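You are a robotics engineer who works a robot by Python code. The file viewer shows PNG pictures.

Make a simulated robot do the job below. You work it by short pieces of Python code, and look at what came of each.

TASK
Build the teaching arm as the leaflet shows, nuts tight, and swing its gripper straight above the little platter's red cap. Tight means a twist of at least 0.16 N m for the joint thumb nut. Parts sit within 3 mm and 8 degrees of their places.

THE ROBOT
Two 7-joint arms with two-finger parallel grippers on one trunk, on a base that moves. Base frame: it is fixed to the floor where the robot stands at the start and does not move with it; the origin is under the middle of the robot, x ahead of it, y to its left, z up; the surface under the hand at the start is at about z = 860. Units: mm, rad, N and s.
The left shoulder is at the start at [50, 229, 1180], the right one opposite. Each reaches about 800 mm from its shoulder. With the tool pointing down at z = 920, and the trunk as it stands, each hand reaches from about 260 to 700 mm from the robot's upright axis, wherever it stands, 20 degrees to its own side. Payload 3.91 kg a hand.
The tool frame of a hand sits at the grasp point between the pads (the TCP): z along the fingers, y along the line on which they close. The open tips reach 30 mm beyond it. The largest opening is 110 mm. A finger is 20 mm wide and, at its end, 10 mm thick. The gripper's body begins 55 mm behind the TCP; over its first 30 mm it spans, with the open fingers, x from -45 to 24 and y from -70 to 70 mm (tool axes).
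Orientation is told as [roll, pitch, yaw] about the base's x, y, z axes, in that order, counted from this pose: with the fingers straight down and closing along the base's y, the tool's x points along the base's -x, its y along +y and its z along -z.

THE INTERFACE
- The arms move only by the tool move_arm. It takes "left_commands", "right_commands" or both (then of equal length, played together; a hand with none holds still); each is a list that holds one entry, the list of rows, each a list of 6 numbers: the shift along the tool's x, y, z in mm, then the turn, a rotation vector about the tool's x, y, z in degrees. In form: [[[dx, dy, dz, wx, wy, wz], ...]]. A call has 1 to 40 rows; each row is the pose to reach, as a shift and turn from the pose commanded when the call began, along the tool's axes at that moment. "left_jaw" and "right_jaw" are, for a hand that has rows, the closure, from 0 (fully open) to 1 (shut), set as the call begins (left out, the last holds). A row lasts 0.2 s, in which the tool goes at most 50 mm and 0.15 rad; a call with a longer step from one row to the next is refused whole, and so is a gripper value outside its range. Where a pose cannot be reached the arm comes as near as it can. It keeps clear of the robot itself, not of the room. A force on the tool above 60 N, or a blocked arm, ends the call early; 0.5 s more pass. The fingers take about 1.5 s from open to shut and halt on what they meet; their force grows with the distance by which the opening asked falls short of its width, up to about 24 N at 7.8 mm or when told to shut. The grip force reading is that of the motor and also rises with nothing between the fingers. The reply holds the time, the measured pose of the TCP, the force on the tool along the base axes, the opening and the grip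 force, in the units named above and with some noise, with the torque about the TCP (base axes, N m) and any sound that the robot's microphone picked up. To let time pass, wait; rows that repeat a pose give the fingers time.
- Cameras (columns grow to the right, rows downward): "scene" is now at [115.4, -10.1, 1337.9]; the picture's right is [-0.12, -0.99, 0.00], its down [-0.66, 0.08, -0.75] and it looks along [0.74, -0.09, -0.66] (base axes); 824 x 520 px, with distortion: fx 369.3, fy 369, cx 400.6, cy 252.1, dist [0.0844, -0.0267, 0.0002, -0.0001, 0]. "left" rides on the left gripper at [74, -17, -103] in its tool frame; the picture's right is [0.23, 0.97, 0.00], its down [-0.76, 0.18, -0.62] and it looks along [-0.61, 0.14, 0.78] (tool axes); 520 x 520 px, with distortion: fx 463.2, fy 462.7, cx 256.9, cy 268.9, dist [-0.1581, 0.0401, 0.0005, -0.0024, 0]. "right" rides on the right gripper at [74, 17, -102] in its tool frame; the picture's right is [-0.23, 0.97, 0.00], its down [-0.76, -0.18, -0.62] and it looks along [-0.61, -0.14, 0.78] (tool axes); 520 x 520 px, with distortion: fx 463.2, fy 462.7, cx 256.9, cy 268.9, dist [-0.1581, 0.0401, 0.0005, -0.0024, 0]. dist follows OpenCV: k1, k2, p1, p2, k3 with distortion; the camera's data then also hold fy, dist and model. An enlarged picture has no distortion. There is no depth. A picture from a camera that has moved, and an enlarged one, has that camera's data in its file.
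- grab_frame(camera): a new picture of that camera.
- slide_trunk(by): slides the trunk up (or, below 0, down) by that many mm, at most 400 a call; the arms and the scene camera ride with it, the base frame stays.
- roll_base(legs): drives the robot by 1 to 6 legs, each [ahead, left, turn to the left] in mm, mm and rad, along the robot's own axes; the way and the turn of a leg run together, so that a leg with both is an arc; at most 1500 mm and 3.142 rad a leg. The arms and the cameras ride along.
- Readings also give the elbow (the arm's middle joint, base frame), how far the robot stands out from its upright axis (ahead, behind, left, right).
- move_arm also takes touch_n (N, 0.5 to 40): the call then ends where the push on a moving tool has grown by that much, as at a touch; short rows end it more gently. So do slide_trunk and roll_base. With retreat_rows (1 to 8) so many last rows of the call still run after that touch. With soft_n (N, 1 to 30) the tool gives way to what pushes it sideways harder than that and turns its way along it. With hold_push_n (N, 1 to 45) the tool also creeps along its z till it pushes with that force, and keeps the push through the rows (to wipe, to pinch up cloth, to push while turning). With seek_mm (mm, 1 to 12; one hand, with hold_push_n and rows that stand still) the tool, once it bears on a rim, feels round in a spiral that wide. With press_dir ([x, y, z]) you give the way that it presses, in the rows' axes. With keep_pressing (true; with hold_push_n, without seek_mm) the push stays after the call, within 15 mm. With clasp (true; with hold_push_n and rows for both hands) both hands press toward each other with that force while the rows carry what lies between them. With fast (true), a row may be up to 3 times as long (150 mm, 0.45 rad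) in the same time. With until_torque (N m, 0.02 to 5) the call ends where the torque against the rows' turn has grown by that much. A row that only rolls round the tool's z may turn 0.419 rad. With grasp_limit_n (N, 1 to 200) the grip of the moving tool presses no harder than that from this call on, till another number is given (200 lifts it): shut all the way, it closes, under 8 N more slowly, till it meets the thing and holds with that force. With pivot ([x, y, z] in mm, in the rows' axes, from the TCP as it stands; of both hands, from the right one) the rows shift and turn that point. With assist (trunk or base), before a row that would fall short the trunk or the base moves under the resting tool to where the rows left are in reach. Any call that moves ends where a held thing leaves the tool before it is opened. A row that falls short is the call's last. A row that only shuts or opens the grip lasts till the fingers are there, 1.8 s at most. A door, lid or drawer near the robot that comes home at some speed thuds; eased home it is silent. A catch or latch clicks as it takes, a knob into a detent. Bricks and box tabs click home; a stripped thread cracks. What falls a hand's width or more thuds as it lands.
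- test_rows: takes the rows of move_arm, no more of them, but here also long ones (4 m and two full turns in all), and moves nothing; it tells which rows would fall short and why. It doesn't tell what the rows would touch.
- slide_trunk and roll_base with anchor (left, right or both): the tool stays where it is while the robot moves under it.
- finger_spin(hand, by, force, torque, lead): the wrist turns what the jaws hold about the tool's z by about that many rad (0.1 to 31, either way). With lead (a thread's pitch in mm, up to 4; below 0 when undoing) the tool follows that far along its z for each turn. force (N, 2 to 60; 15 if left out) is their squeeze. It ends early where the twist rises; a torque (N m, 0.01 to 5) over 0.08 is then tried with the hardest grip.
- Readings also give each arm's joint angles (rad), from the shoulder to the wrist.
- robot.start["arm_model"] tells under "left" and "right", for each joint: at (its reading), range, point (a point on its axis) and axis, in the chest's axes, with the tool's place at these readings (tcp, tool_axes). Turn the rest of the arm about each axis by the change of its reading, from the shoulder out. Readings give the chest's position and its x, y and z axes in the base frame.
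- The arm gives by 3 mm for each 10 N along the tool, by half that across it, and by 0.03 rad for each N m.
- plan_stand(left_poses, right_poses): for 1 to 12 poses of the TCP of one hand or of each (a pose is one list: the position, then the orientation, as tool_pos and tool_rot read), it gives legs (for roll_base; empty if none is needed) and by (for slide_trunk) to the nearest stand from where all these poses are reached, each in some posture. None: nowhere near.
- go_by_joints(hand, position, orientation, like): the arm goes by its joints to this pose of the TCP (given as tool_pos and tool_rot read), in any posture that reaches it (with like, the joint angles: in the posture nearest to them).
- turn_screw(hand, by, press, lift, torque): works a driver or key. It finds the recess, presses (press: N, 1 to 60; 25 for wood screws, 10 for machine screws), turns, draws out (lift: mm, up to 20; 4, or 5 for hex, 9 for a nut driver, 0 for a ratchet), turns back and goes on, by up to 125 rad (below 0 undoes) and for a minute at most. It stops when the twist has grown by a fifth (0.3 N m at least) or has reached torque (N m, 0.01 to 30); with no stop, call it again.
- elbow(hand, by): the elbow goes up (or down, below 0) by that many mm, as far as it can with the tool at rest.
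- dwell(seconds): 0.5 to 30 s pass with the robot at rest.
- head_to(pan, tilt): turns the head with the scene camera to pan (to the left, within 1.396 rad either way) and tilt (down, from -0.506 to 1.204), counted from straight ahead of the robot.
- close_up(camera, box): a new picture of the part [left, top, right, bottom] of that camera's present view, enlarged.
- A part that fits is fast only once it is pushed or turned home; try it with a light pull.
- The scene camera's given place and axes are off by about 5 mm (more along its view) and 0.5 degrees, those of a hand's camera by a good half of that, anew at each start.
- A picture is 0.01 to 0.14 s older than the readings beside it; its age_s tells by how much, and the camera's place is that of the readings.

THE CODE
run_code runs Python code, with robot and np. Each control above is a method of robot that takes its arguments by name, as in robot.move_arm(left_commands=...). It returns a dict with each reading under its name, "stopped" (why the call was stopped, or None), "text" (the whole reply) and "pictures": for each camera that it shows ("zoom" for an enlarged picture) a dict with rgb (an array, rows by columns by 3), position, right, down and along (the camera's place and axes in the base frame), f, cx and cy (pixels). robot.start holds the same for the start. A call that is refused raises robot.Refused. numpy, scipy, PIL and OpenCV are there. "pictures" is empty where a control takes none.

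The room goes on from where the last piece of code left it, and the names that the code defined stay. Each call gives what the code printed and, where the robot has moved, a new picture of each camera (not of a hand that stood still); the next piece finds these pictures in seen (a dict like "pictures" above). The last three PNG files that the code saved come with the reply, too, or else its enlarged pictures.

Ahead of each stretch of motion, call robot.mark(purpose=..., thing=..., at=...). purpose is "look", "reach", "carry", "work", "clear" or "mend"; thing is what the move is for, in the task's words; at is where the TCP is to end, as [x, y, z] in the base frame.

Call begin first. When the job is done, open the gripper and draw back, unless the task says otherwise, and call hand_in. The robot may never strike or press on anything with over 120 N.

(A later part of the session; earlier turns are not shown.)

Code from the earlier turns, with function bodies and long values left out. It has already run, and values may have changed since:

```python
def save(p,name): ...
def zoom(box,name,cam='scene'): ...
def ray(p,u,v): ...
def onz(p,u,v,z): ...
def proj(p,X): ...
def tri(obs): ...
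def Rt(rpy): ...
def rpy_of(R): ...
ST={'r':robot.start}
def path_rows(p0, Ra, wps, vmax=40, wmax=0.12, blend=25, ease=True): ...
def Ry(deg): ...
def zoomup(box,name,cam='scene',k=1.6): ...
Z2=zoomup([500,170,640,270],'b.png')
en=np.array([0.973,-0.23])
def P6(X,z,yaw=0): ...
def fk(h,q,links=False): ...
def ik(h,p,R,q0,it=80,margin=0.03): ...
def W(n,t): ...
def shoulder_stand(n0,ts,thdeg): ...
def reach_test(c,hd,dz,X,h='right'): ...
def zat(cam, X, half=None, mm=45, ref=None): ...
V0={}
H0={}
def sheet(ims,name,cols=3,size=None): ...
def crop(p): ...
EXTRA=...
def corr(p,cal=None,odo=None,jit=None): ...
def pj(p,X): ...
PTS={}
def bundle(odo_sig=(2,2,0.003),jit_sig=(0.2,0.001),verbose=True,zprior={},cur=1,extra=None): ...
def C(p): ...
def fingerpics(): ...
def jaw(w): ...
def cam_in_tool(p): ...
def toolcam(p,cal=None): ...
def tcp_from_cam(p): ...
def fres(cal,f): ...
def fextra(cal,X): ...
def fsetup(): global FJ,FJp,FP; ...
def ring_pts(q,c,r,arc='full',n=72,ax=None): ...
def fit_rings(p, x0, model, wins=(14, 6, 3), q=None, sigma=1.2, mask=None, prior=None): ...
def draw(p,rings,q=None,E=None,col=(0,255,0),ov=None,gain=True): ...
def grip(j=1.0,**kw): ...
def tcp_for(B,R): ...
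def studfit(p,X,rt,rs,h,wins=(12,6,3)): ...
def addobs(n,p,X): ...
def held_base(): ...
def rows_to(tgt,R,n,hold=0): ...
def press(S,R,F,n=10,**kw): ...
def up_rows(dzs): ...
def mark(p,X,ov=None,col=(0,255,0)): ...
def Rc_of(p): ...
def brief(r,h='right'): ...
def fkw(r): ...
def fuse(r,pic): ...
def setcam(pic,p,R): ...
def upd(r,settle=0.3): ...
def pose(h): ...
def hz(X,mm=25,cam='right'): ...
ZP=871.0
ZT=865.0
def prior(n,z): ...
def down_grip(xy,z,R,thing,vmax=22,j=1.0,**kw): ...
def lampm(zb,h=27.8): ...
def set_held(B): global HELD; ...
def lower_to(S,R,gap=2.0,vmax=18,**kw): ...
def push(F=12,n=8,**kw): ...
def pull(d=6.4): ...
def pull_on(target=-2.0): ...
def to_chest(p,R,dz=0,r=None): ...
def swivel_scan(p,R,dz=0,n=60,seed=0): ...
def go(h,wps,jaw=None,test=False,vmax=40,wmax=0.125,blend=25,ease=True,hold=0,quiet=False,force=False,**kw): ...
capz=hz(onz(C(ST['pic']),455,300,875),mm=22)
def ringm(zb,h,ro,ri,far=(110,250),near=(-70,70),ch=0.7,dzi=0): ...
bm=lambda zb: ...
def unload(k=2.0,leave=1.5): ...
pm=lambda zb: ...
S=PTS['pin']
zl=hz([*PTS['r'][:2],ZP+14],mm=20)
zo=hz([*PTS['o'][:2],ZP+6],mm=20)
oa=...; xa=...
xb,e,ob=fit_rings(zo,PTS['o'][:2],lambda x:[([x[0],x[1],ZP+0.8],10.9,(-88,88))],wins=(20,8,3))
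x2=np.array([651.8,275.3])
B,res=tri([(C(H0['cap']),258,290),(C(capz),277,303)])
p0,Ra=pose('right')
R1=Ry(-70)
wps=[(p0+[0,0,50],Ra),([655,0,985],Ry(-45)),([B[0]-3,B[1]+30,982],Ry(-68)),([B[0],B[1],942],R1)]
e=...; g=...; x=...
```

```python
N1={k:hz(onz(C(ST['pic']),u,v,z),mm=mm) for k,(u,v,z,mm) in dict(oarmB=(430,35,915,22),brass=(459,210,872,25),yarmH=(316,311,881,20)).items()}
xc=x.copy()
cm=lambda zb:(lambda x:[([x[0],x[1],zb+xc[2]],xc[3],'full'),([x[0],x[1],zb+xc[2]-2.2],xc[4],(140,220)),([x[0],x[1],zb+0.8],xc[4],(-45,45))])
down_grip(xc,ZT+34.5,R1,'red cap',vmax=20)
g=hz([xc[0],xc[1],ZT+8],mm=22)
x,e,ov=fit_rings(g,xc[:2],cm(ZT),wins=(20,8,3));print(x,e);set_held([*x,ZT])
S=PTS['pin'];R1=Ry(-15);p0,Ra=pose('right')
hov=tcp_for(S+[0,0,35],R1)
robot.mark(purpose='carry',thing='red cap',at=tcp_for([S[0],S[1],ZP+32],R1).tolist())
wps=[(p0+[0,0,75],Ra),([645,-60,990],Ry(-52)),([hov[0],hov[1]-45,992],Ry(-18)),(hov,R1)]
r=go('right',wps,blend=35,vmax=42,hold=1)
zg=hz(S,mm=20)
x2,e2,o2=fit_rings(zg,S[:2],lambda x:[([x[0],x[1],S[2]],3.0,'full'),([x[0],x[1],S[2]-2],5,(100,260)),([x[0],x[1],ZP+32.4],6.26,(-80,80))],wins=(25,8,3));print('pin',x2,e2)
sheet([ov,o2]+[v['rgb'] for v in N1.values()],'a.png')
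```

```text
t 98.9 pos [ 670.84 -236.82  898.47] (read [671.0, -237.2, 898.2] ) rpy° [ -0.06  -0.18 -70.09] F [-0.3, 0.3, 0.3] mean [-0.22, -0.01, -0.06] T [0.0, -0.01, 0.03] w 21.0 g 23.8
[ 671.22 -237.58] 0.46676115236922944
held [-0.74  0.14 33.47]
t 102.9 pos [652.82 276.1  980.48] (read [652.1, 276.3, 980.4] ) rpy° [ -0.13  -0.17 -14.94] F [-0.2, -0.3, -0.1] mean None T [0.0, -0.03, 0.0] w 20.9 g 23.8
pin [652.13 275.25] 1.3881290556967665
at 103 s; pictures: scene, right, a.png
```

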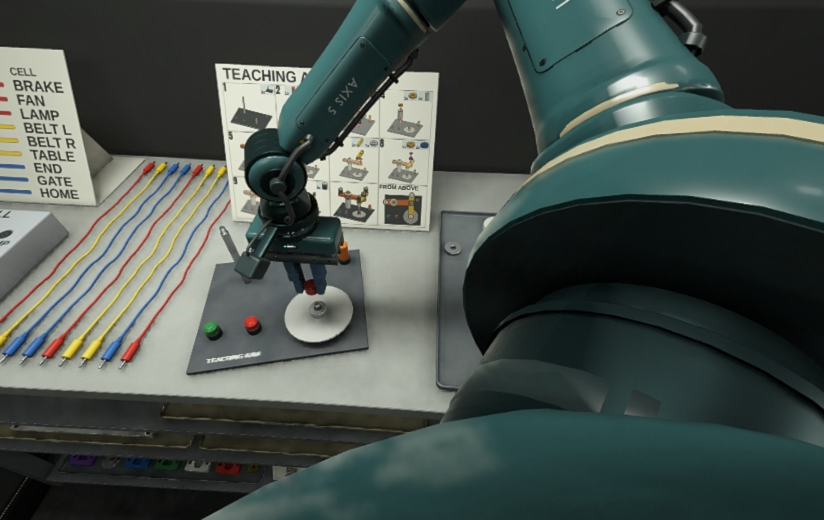

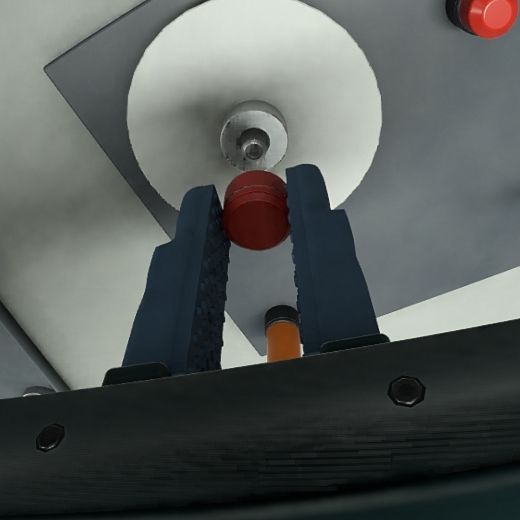

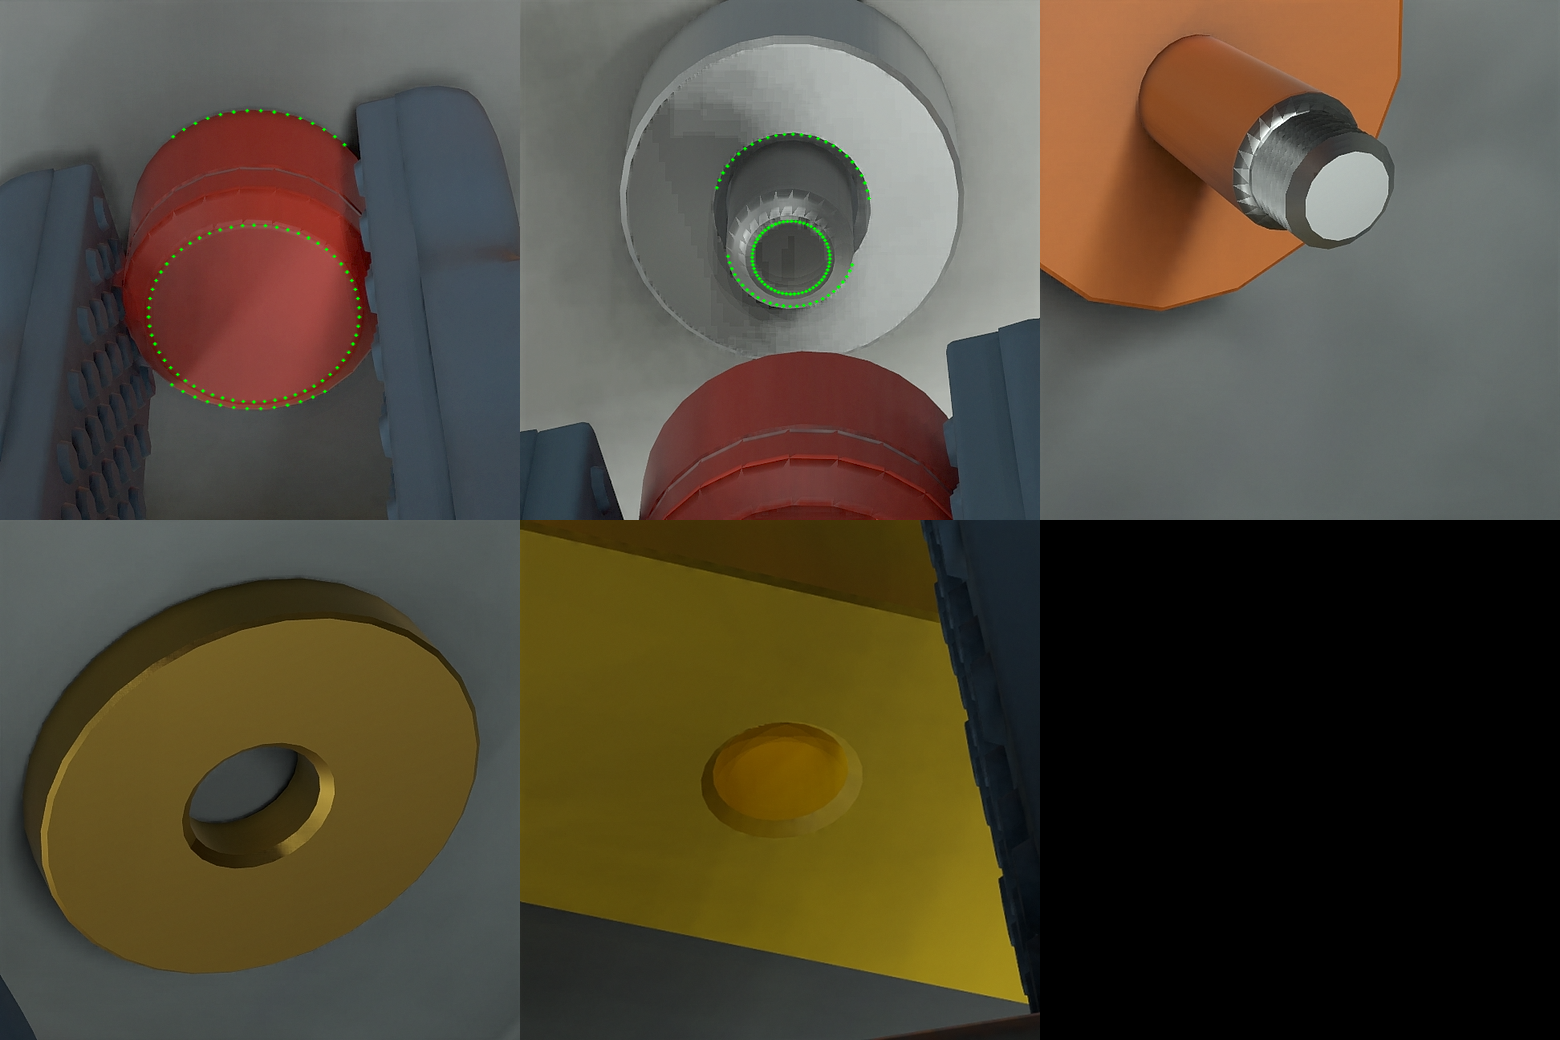

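```python
lower_to([*x2,S[2]],R1)
robot.mark(purpose='work',thing='red cap',at=tcp_for([*x2,ZP+32],R1).tolist())
r=push(12,8)
ok=False
if 'snap' in r['text']:
    r=pull(6.2);ok=pull_on()
print(ok)
for n,(k,u,v) in dict(oarmB=('oarmB',307,192),oarmBb=('oarmB',155,90),brass=('brass',259,285),yarmH=('yarmH',262,260)).items():
    X,res=tri([(C(N1[k]),u,v),(C(EXTRA[n][0]),*EXTRA[n][1:])]);PTS[n]=X;print(n,X,res)
Z2['cam']='scene';Z2['stand']=0
T=onz(C(Z2),931/1.6,236/1.6,950)
def colm(x): return [([x[0],x[1],ZT+x[2]],x[3]-0.7,(-30,200)),([x[0],x[1],ZT+x[2]],7.2,'full'),([x[0],x[1],ZT+0.7],x[3],(-60,60))]
for h in (80,86,92):
    T=onz(C(Z2),931/1.6,236/1.6,ZT+h);xx,e,ov=fit_rings(Z2,[T[0],T[1],h,20],colm,wins=(14,8,3));print(xx,e)
sheet([ov],'a.png')
```

```text
t 104.1 pos [652.12 273.87 946.92] (read [651.2, 274.1, 947.1] ) rpy° [ -0.07  -0.2  -14.96] F [0.8, 0.6, 0.4] mean None T [-0.01, 0.01, 0.01] w 20.9 g 23.9
t 105.8 pos [650.95 274.53 936.93] (read [650.2, 274.4, 937.7] ) rpy° [  0.31  -0.05 -15.  ] F [0.4, 0.0, 10.0] mean [0.66, 1.21, 5.25] T [-0.03, -0.03, -0.01] w 20.9 g 24.0
  > heard: snap
part base [651.78 274.65 903.47]
t 106.9 pos [651.78 274.66 937.42] (read [650.3, 274.4, 937.7] ) rpy° [  0.28   0.19 -15.02] F [1.0, 4.6, -3.7] mean [0.33, 5.42, -3.45] T [0.05, -0.08, 0.04] w 20.9 g 23.8
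True
oarmB [ 707.71 -177.65  931.56] [0.63, 0.63]
oarmBb [ 708.43 -178.22  885.06] [0.07, 0.07]
brass [ 761.17 -253.37  874.58] [0.11, 0.11]
yarmH [ 706.75 -311.5   881.74] [0.09, 0.09]
[ 643.53 -436.94   84.26   22.62] 0.7992395098114602
[ 643.19 -436.73   84.45   22.61] 0.7734835644802946
[ 642.66 -436.29   84.85   22.6 ] 0.8021351626090741
at 107 s; pictures: scene, right, a.png
```

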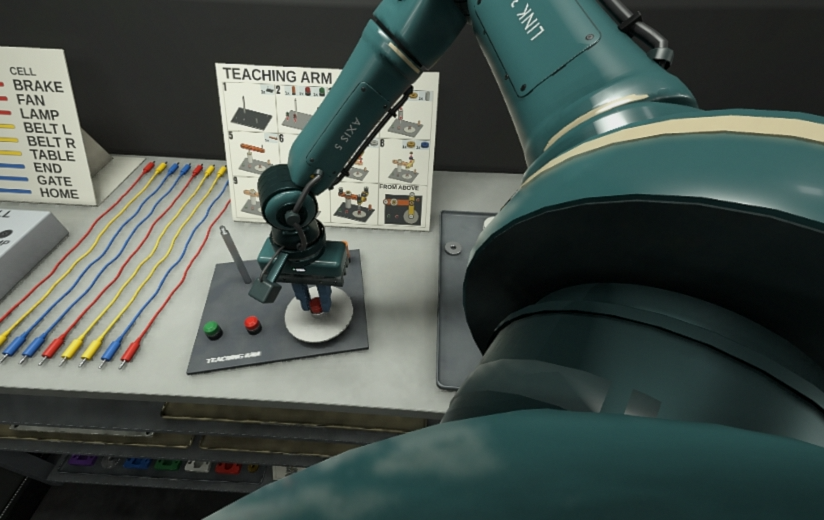

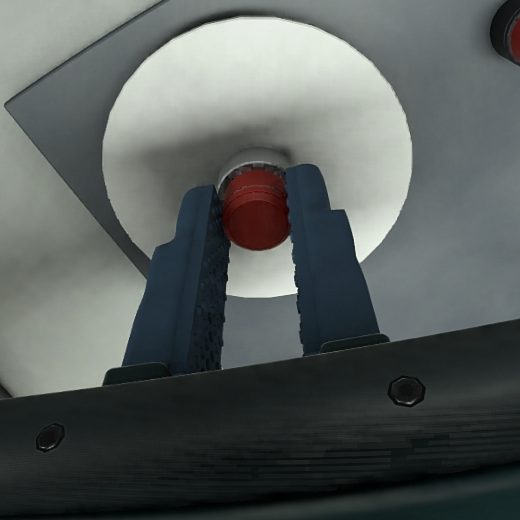

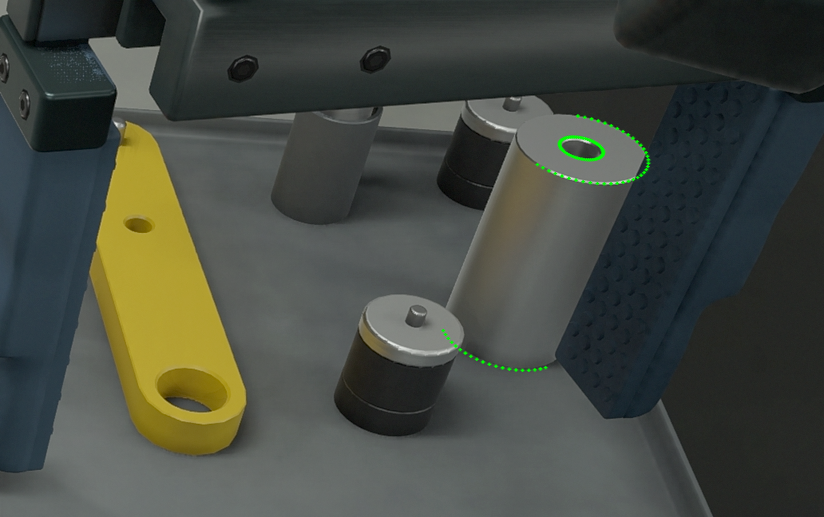

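```python
robot.mark(purpose='clear',thing='red cap',at=[652,274,985])
r=grip(jaw(45))
B=np.array([643.2,-436.7,ZT+84.5])
p0,Ra=pose('right');R1=Ry(-110)
wps=[(p0+[0,0,45],Ra),([650,0,1015],Ry(-50)),([B[0],B[1]+50,1035],Ry(-105)),([B[0],B[1],1010],R1)]
if go('right',wps,blend=40,vmax=44,hold=1,test=True):
    robot.mark(purpose='reach',thing='grey column',at=[B[0],B[1],955])
    r=go('right',wps,blend=40,vmax=44,hold=1,jaw=jaw(66));print(r['right_joint angles'])
    g=hz(B-[0,0,30],mm=45)
    def colm(x): return [([x[0],x[1],ZT+x[2]],x[3]-0.7,'full'),([x[0],x[1],ZT+x[2]],x[4],'full'),([x[0],x[1],ZT+0.7],x[3],(-60,60))]
    x,e,ov=fit_rings(g,[B[0],B[1],84.5,22,7.2],colm,wins=(25,10,4));print(x,e)
    sheet([ov],'a.png')
```

```text
t 108.1 pos [651.24 274.7  937.1 ] (read [651.4, 275.5, 936.9] ) rpy° [  0.21   0.17 -14.9 ] F [0.5, -0.5, -0.6] mean [-0.08, 0.47, 0.0] T [-0.02, -0.01, -0.02] w 45.2 g 0.1
21 every row is in reach
t 112.8 pos [ 639.41 -438.65 1011.93] (read [639.7, -439.5, 1012.4] ) rpy° [   0.43   -0.02 -110.26] F [-0.6, 0.0, -0.4] mean None T [-0.03, 0.0, 0.01] w 65.8 g 0.0
[0.977, 2.14, -2.047, 0.949, -0.63, 1.072, -2.011]
[ 642.19 -438.78   84.31   22.07    7.21] 0.0602891121883377
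at 113 s; pictures: scene, right, a.png
```

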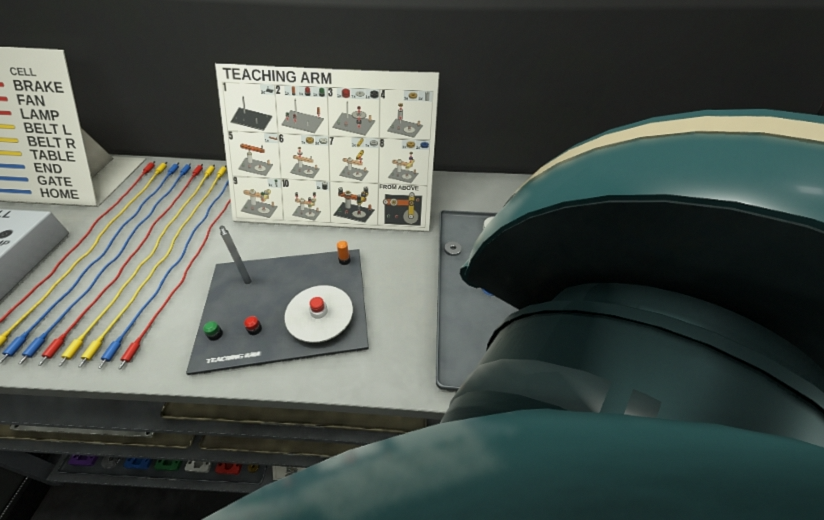

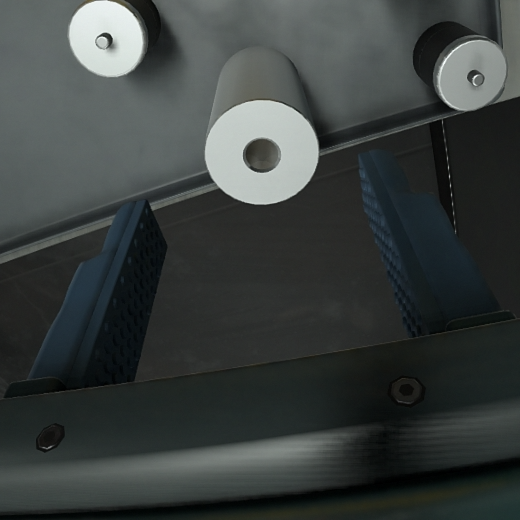

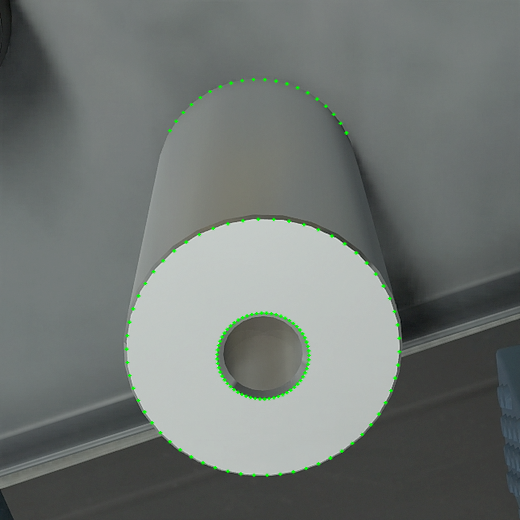

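```python
N2={k:hz(onz(C(ST['pic']),u,v,905),mm=26) for k,(u,v) in dict(m2=(110,40),m3=(464,68)).items()}
xc=x.copy();HC=84.2
colm=lambda zb:(lambda x:[([x[0],x[1],zb+HC],21.37,(-40,40)),([x[0],x[1],zb+HC],21.37,(140,220)),([x[0],x[1],zb+HC],7.21,'full'),([x[2],x[3],zb+0.7],22.07,(-60,60))])
down_grip(xc,ZT+HC-24+30,R1,'grey column',vmax=20)
g=hz([xc[0],xc[1],ZT+55],mm=52)
x,e,ov=fit_rings(g,[xc[0],xc[1],xc[0],xc[1]],colm(ZT),wins=(16,8,3));print(x,e);set_held([x[0],x[1],ZT])
p0,Ra=pose('right');print('axis in tool',Ra.T@[0,0,1])
S=PTS['post'];print(S);R1=Ry(-10)
hov=tcp_for(S+[0,0,25],R1)
robot.mark(purpose='carry',thing='grey column',at=tcp_for([S[0],S[1],ZP],R1).tolist())
wps=[(p0+[0,0,75],Ra),([650,-250,1075],Ry(-88)),([690,50,1120],Ry(-52)),([hov[0]-8,hov[1]-60,hov[2]+12],Ry(-15)),(hov,R1)]
r=go('right',wps,blend=45,vmax=42,hold=1);print(r['right_joint angles'],held_base())
hb=held_base()
g=hz(hb+[0,0,55],mm=52);x,e,ov2=fit_rings(g,[hb[0],hb[1],hb[0],hb[1]],colm(hb[2]),wins=(16,8,3));print(x,e)
zb_=hz(PTS['postb']+[0,0,25],mm=30)
sv=hz(S+[0,0,20],mm=60,cam='scene')
sheet([ov,ov2,draw(zb_,[(PTS['postb'],6,'full')]),draw(sv,[(hb+[0,0,0.7],22,'near'),(S,3,'full')])[:,152:672]],'a.png',cols=2)
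```

```text
t 115.4 pos [ 642.44 -436.92  956.49] (read [642.7, -437.4, 956.4] ) rpy° [  -0.11   -0.12 -109.77] F [0.1, -0.4, -0.4] mean [-0.14, -0.17, -0.04] T [0.01, -0.02, -0.01] w 43.5 g 23.6
[ 641.85 -438.43  641.99 -438.2 ] 0.030065981270199764
held [-1.43  0.13 91.49]
axis in tool [-0. -0. -1.]
[ 754.84  401.33 1005.64]
t 122.2 pos [ 755.98  399.11 1123.13] (read [756.1, 399.2, 1122.6] ) rpy° [  0.19   0.32 -10.41] F [0.1, -0.8, -2.6] mean None T [-0.01, 0.02, 0.01] w 43.5 g 24.4
[1.592, 0.604, -1.412, 1.229, -1.607, 1.733, -1.599] [ 756.96  399.37 1031.64]
[757.51 398.92 756.55 399.4 ] 0.7487769440092497
at 122 s; pictures: scene, right, a.png
```

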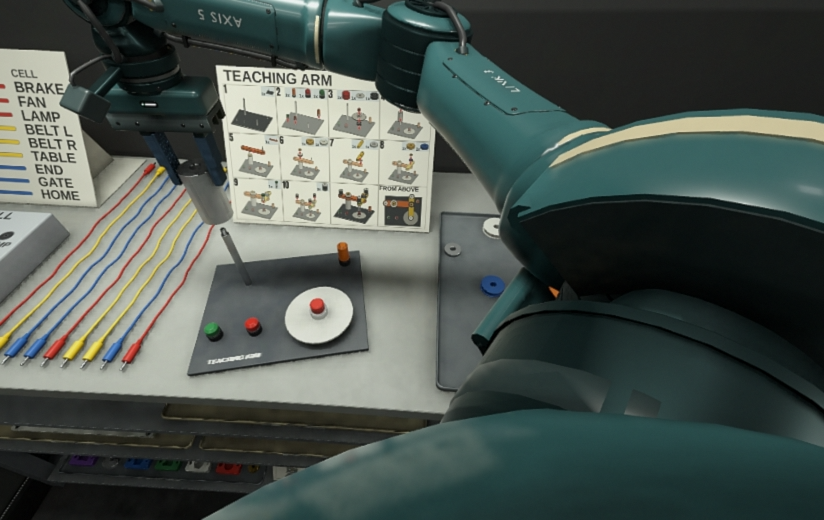

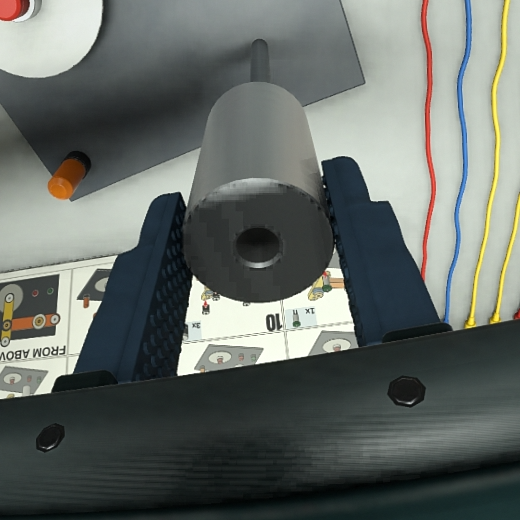

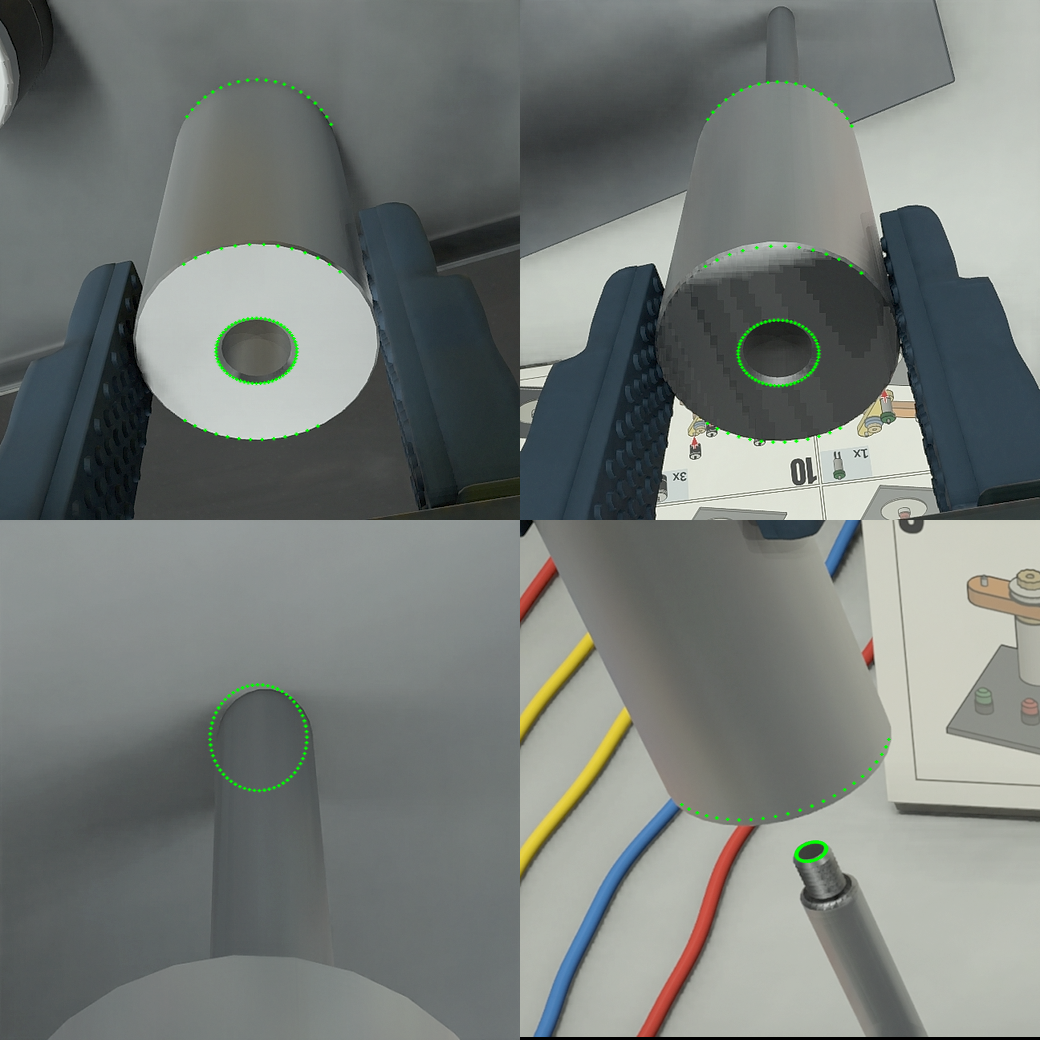

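```python
set_held([756.6,399.4,hb[2]])
x2=np.array([755.2,401.7])
robot.mark(purpose='work',thing='grey column',at=tcp_for([*x2,ZP],R1).tolist())
r=go('right',[(tcp_for([*x2,S[2]+12],R1),R1),(tcp_for([*x2,ZP+8],R1),R1)],vmax=5,touch_n=9,blend=5)
print(held_base())
if not r['stopped']:
    r=push(8,5)
```

```text
held [-1.07  0.1  91.49]
t 129.3 pos [755.32 402.48 971.06] (read [754.7, 402.6, 971.0] ) rpy° [-0.31 -0.11 -9.84] F [-0.5, -0.3, -3.6] mean None T [-0.03, 0.01, -0.02] w 43.5 g 24.1
[756.48 401.88 879.57]
t 130.4 pos [754.71 402.15 962.11] (read [754.8, 402.0, 962.2] ) rpy° [-0.18 -0.23 -9.83] F [-1.0, -1.3, 5.4] mean [-0.85, -0.72, -0.5] T [0.01, -0.01, 0.01] w 43.5 g 24.1
part base [756.1  401.71 870.62]
at 130 s; pictures: scene, right
```

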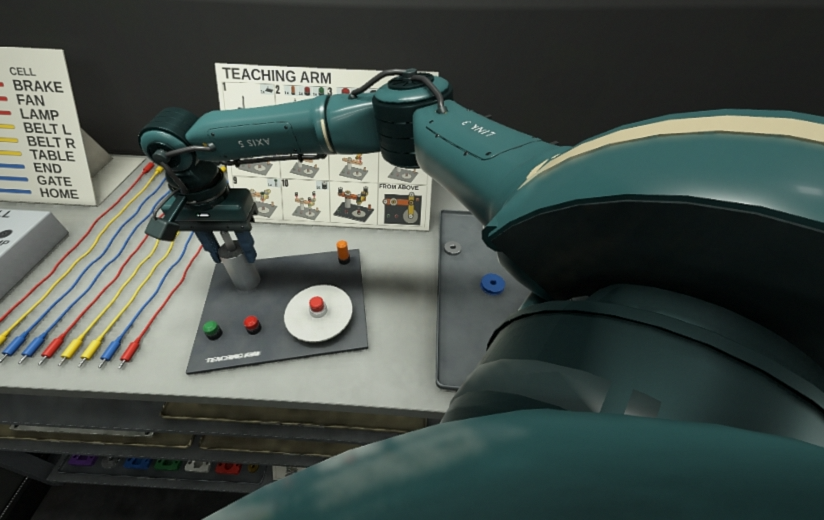

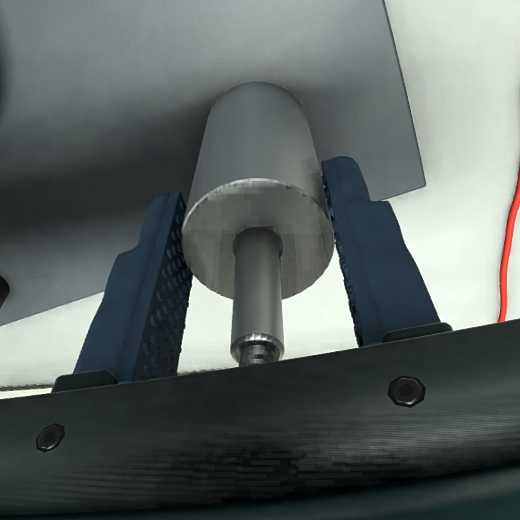

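```python
for k,(u,v) in dict(brass=(200,140),nut2=(260,190),white=(60,190)).items():
    X=onz(C(V0[k]),u+152,v,877);print(k,'rim',X,X[:2]@en)
B=PTS['brass'];print(B[:2]@en)
robot.mark(purpose='clear',thing='grey column',at=[755,402,1050])
r=grip(jaw(62))
p0,Ra=pose('right');R1=Ry(-100)
wps=[(p0+[0,0,100],Ra),([735,250,1055],Ry(-28)),([B[0]-5,B[1]+110,1000],Ry(-90)),([B[0],B[1],975],R1),([B[0],B[1],938],R1)]
if go('right',wps,blend=22,vmax=44,hold=1,test=True):
    robot.mark(purpose='reach',thing='brass washer',at=[B[0],B[1],897])
    r=go('right',wps,blend=22,vmax=44,hold=1);print(r['right_joint angles'])
    g=hz(B-[0,0,4],mm=30)
    def washm(zb,h,ro,ri,far=(110,250),near=(-70,70)):
        return lambda x:[([x[0],x[1],zb+h-0.7],ro,far),([x[0],x[1],zb+h],ri,'full'),([x[0],x[1],zb+0.7],ro,near)]
    x,e,ov=fit_rings(g,[B[0],B[1],9,22,7.2],lambda x:washm(ZT,x[2],x[3],x[4])(x),wins=(25,10,4));print(x,e)
    sheet([ov],'a.png')
```

```text
brass rim [ 817.71 -253.88  877.  ] 854.0217756319936
nut2 rim [ 832.29 -201.12  877.  ] 856.0755072127865
white rim [867.09 -61.95 877.  ] 857.9229287675481
798.8881681198999
t 131.8 pos [754.99 402.31 962.22] (read [755.1, 402.2, 962.3] ) rpy° [-0.22 -0.19 -9.82] F [0.0, 0.1, 0.0] mean [-0.05, 0.08, -0.5] T [0.01, -0.02, -0.02] w 62.4 g 0.0
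22 every row is in reach
t 136.5 pos [ 762.02 -252.44  932.25] (read [762.0, -252.3, 932.5] ) rpy° [ -0.21  -0.05 -99.73] F [-1.1, -0.2, 0.1] mean None T [0.02, 0.0, -0.02] w 62.4 g 0.0
[1.419, 1.951, -1.969, 1.279, -1.34, 1.079, -1.405]
[ 763.18 -254.27    8.57   20.53    7.16] 0.030206669194118768
at 137 s; pictures: scene, right, a.png
```

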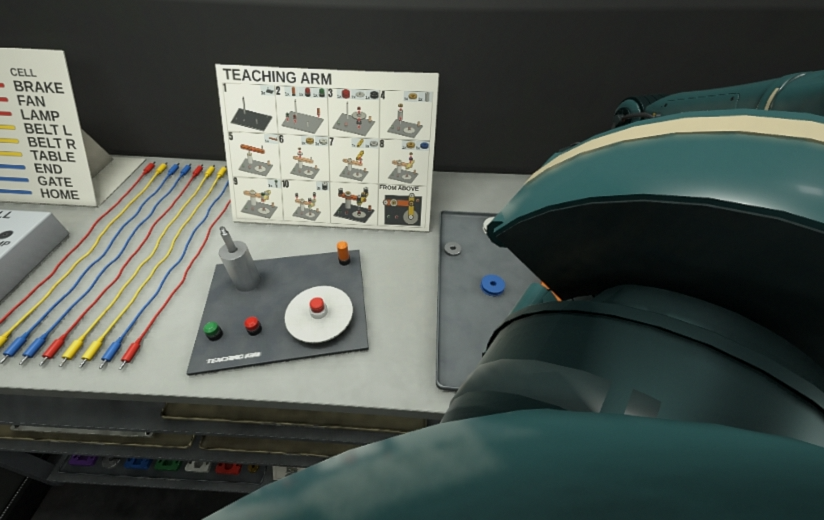

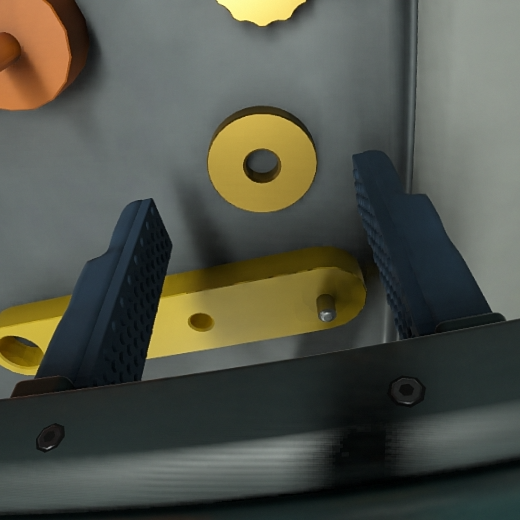

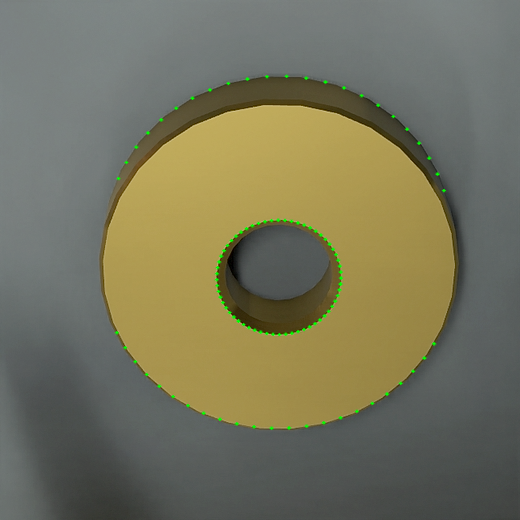

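```python
N3={k:hz(onz(C(ST['pic']),u,v,z),mm=mm) for k,(u,v,z,mm) in dict(ytail=(326,309,886,18),yarmH=(201,322,881,18)).items()}
xc=x.copy()
wm=lambda zb:washm(zb,xc[2],xc[3],xc[4],far=(135,225),near=(-45,45))
down_grip(xc,ZT+31.8,R1,'brass washer',vmax=18)
g=hz([xc[0],xc[1],ZT+5],mm=30)
x,e,ov=fit_rings(g,xc[:2],wm(ZT),wins=(20,8,3));print(x,e);set_held([*x,ZT])
S=PTS['post'];R1=Ry(-10);p0,Ra=pose('right')
hov=tcp_for(S+[0,0,20],R1)
robot.mark(purpose='carry',thing='brass washer',at=tcp_for([S[0],S[1],ZP+HC],R1).tolist())
wps=[(p0+[0,0,85],Ra),([735,0,1040],Ry(-65)),([hov[0]-5,hov[1]-60,hov[2]+15],Ry(-15)),(hov,R1)]
r=go('right',wps,blend=40,vmax=42,hold=1);hb=held_base();print(r['right_joint angles'],hb)
g=hz(hb+[0,0,-15],mm=45);x,e,ov2=fit_rings(g,hb[:2],wm(hb[2]),wins=(16,8,3));print(x,e)
x2,e2,o2=fit_rings(g,S[:2],lambda x:[([x[0],x[1],ZP+HC],21.37,(-100,100)),([x[0],x[1],ZP+0.7],22.07,(-60,60))],wins=(16,8,3));print('column',x2,e2)
sheet([ov,ov2,o2]+[v['rgb'] for v in N3.values()],'a.png')
```

```text
t 138.8 pos [ 762.28 -255.06  897.8 ] (read [761.9, -255.6, 897.4] ) rpy° [   0.22    0.   -100.16] F [-1.1, -0.3, 0.6] mean [0.42, 0.24, -0.02] T [0.04, 0.01, 0.01] w 40.9 g 23.9
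[ 762.7  -254.51] 0.015979408536504563
held [ 0.61  0.19 32.8 ]
t 143.2 pos [ 758.15  400.28 1058.66] (read [758.7, 400.7, 1059.0] ) rpy° [  0.14  -0.18 -10.08] F [-0.4, -0.3, -0.3] mean None T [-0.05, -0.01, 0.02] w 40.9 g 23.7
[1.484, 0.607, -1.431, 1.239, -1.672, 1.628, -1.604] [ 757.7   400.63 1025.86]
[757.67 400.6 ] 0.43364081407899263
column [756.19 401.39] 0.39526672871103274
at 143 s; pictures: scene, right, a.png
```

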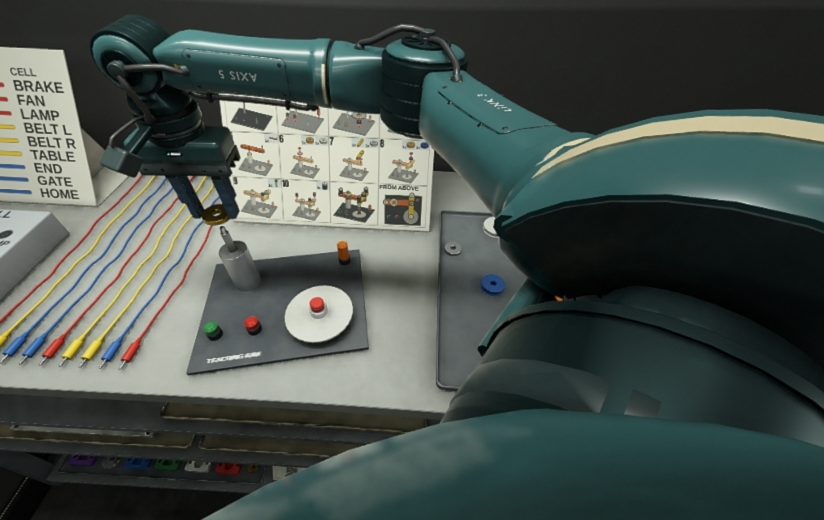

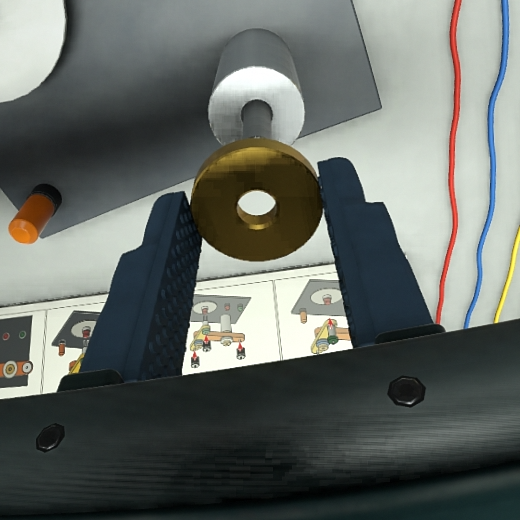

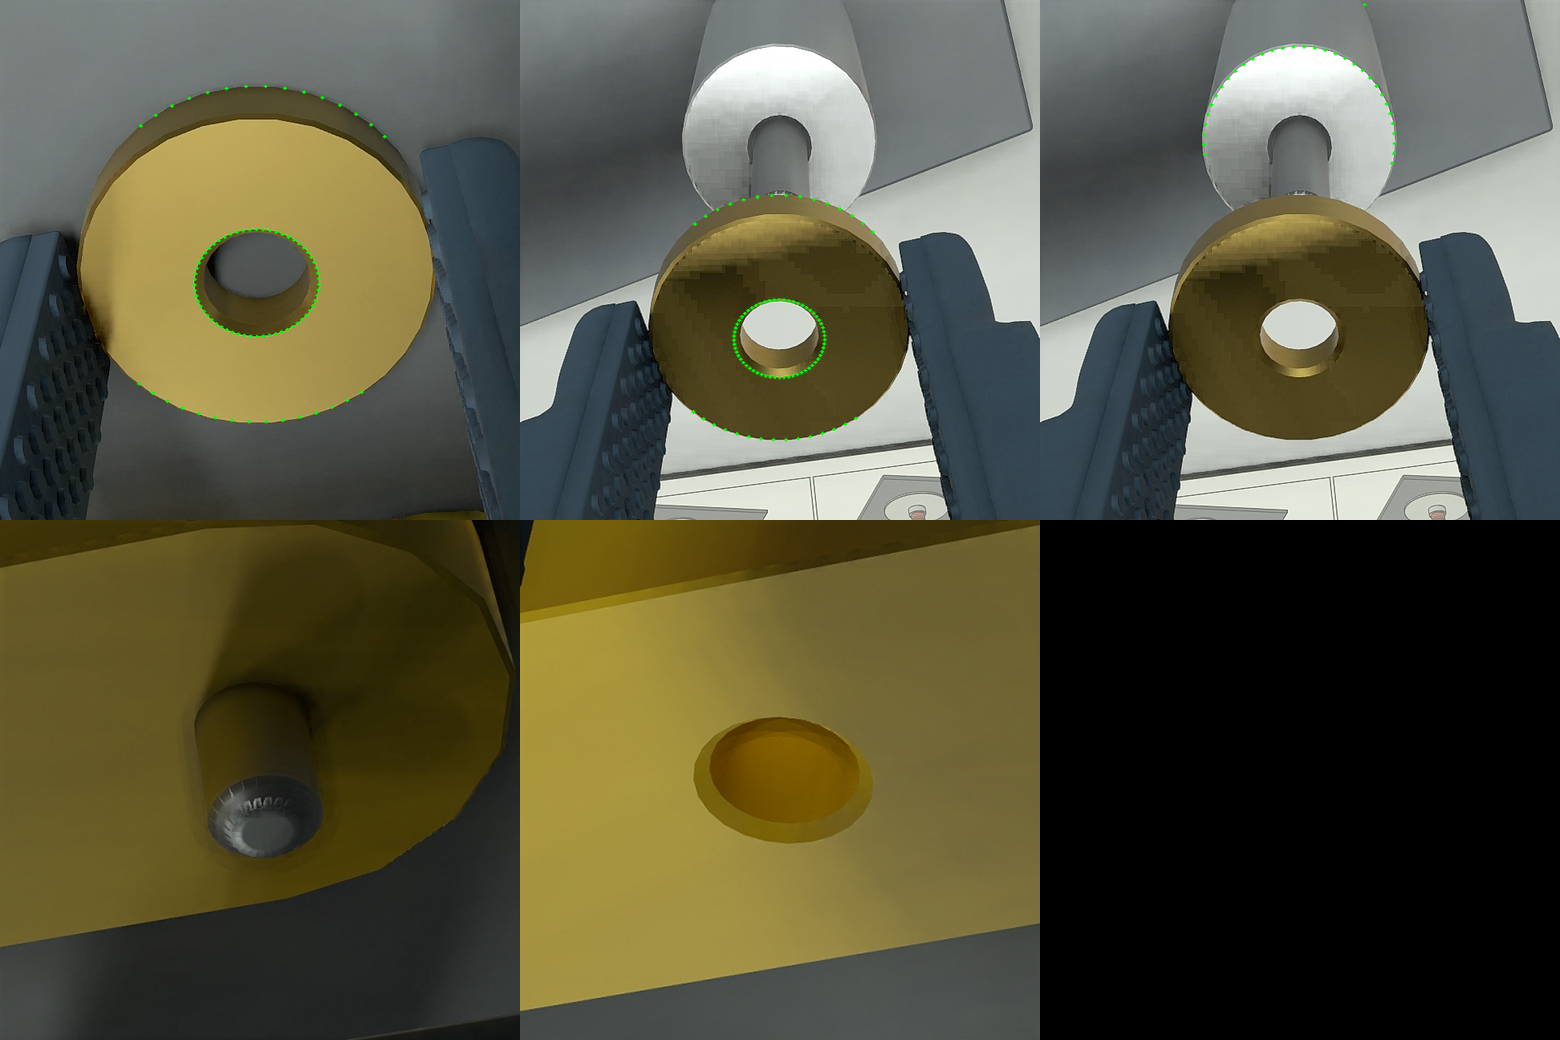

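```python
x2=np.array([755.9,401.4])
robot.mark(purpose='work',thing='brass washer',at=tcp_for([*x2,ZP+HC],R1).tolist())
r=go('right',[(tcp_for([*x2,S[2]+8],R1),R1),(tcp_for([*x2,ZP+HC+6],R1),R1)],vmax=5,touch_n=7,blend=5)
print(held_base())
assert not r['stopped']
r=push(5,4)
assert abs(held_base()[2]-(ZP+HC))<2.5
robot.mark(purpose='clear',thing='brass washer',at=[755,402,1050])
unload(leave=0.5);r=grip(jaw(64))
H_=PTS['oarm'];E_=(PTS['oarmB']+PTS['oarmBb'])/2;d=(E_-H_)[:2];LO=np.linalg.norm(d);d/=LO;ya=np.degrees(np.arctan2(d[1],d[0]));print(H_,E_,LO,ya)
B=np.array([*(H_[:2]+38*d),885]);p0,Ra=pose('right');R1=Ry(ya)
wps=[(p0+[0,0,70],Ra),([725,280,1050],Ry(-16)),([B[0]+10,B[1]+45,990],Ry(-33)),([B[0],B[1],955],R1)]
if go('right',wps,blend=22,vmax=44,hold=1,test=True):
    robot.mark(purpose='reach',thing='orange arm',at=[B[0],B[1],899])
    r=go('right',wps,blend=22,vmax=44,hold=1);print(r['right_joint angles'])
    g=hz(H_,mm=30);g2=hz(E_,mm=30)
    sheet([mark(g,H_),mark(g2,[PTS['oarmB'],PTS['oarmBb']])],'a.png')
```

```text
t 146.7 pos [755.26 401.39 993.52] (read [755.1, 401.9, 993.4] ) rpy° [  0.36   0.14 -10.15] F [3.4, 3.6, -0.4] mean None T [0.05, -0.08, 0.01] w 40.9 g 23.0
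[754.65 401.9  960.73]
t 147.9 pos [755.23 401.08 989.84] (read [754.5, 400.6, 989.7] ) rpy° [  0.38   0.12 -10.18] F [2.8, 2.4, 1.0] mean [2.56, 2.47, 0.15] T [0.09, -0.1, 0.0] w 40.9 g 23.8
part base [754.63 401.6  957.05]
t 148.4 pos [755.24 401.07 989.75] (read [754.5, 400.6, 989.6] ) rpy° [  0.37   0.12 -10.18] F [3.3, 2.0, 0.3] mean None T [0.09, -0.09, 0.0] w 40.9 g 23.9
t 149.2 pos [754.01 401.04 990.38] (read [753.5, 401.9, 989.4] ) rpy° [ -0.19   0.1  -10.17] F [-0.4, -0.2, -1.8] mean [1.21, 0.97, 0.23] T [-0.04, 0.0, 0.01] w 63.8 g 0.1
[ 602.32 -104.3   883.91] [ 708.07 -177.93  908.31] 128.85873322906917 -34.848180993881506
18 every row is in reach
t 153.1 pos [ 636.62 -125.27  952.4 ] (read [636.9, -124.9, 951.9] ) rpy° [  0.17   0.26 -34.63] F [0.4, -0.2, -0.1] mean None T [-0.01, 0.01, 0.04] w 63.8 g 0.1
[1.22, 2.243, -1.834, 2.101, -1.648, 0.997, -1.95]
at 153 s; pictures: scene, right, a.png
```

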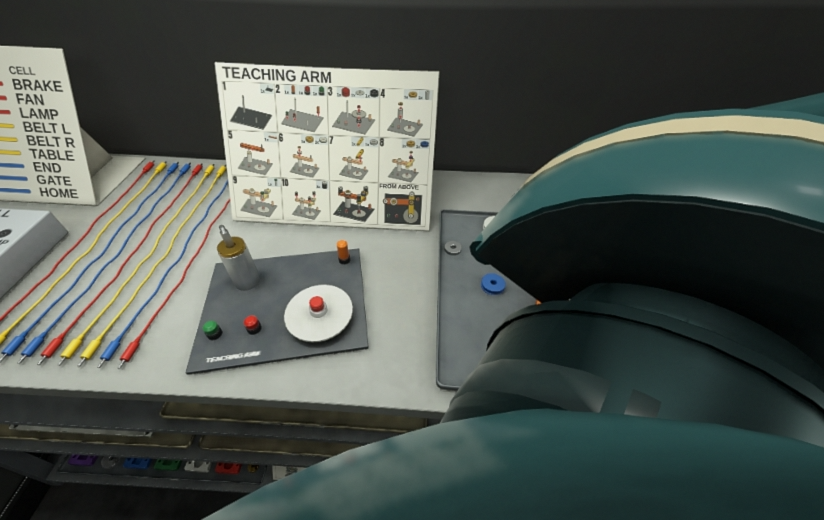

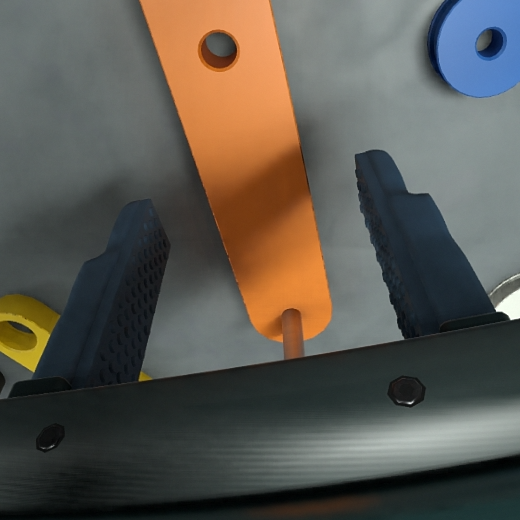

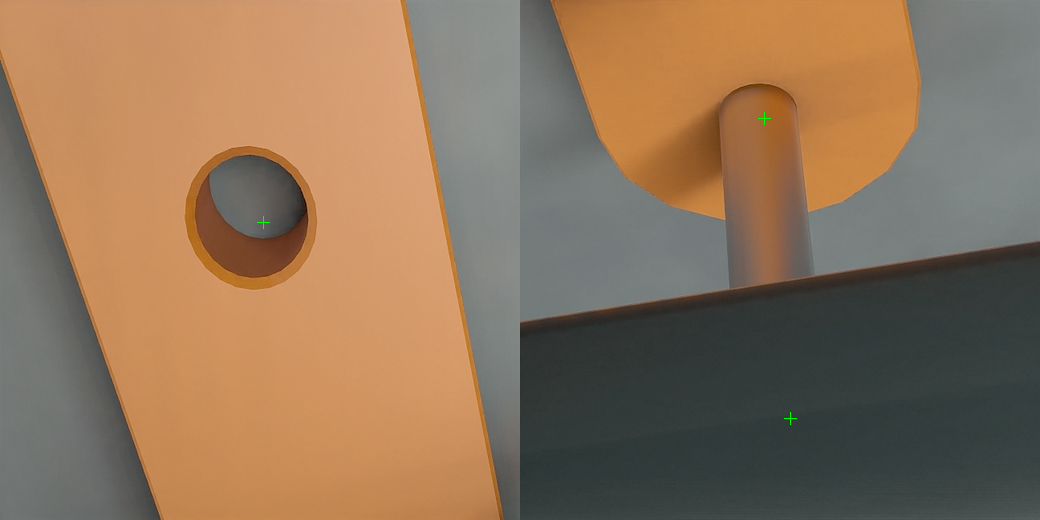

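```python
xh,e,o1=fit_rings(g,[H_[0],H_[1],7.2],lambda x:[([x[0],x[1],885],x[2],'full')],wins=(22,10,4));print(xh,e)
xe,e,o2=fit_rings(g2,[E_[0],E_[1]],lambda x:[([x[0],x[1],885],5,(-90,90)),([x[0],x[1],900],5,(-100,-80)),([x[0],x[1],900],5,(80,100))],wins=(14,8,4));print(xe,e)
d=xe-xh[:2];LO=np.linalg.norm(d);d/=LO;ya=np.degrees(np.arctan2(d[1],d[0]));print(LO,ya)
sv=hz([755,401.5,965],mm=50,cam='scene')
sheet([o1,o2,draw(sv,[([754.9,401.4,ZP+HC+8.3],19.8,'full'),([754.9,401.4,ZP+0.7],22,'near'),(PTS['post'],3,'full')])[:,152:672]],'a.png')
```

```text
[ 600.65 -105.14    6.74] 0.8682905827539906
[ 707.14 -178.15] 0.026124176929106707
129.11199191288375 -34.433270754156155
at 153 s; pictures: a.png
```

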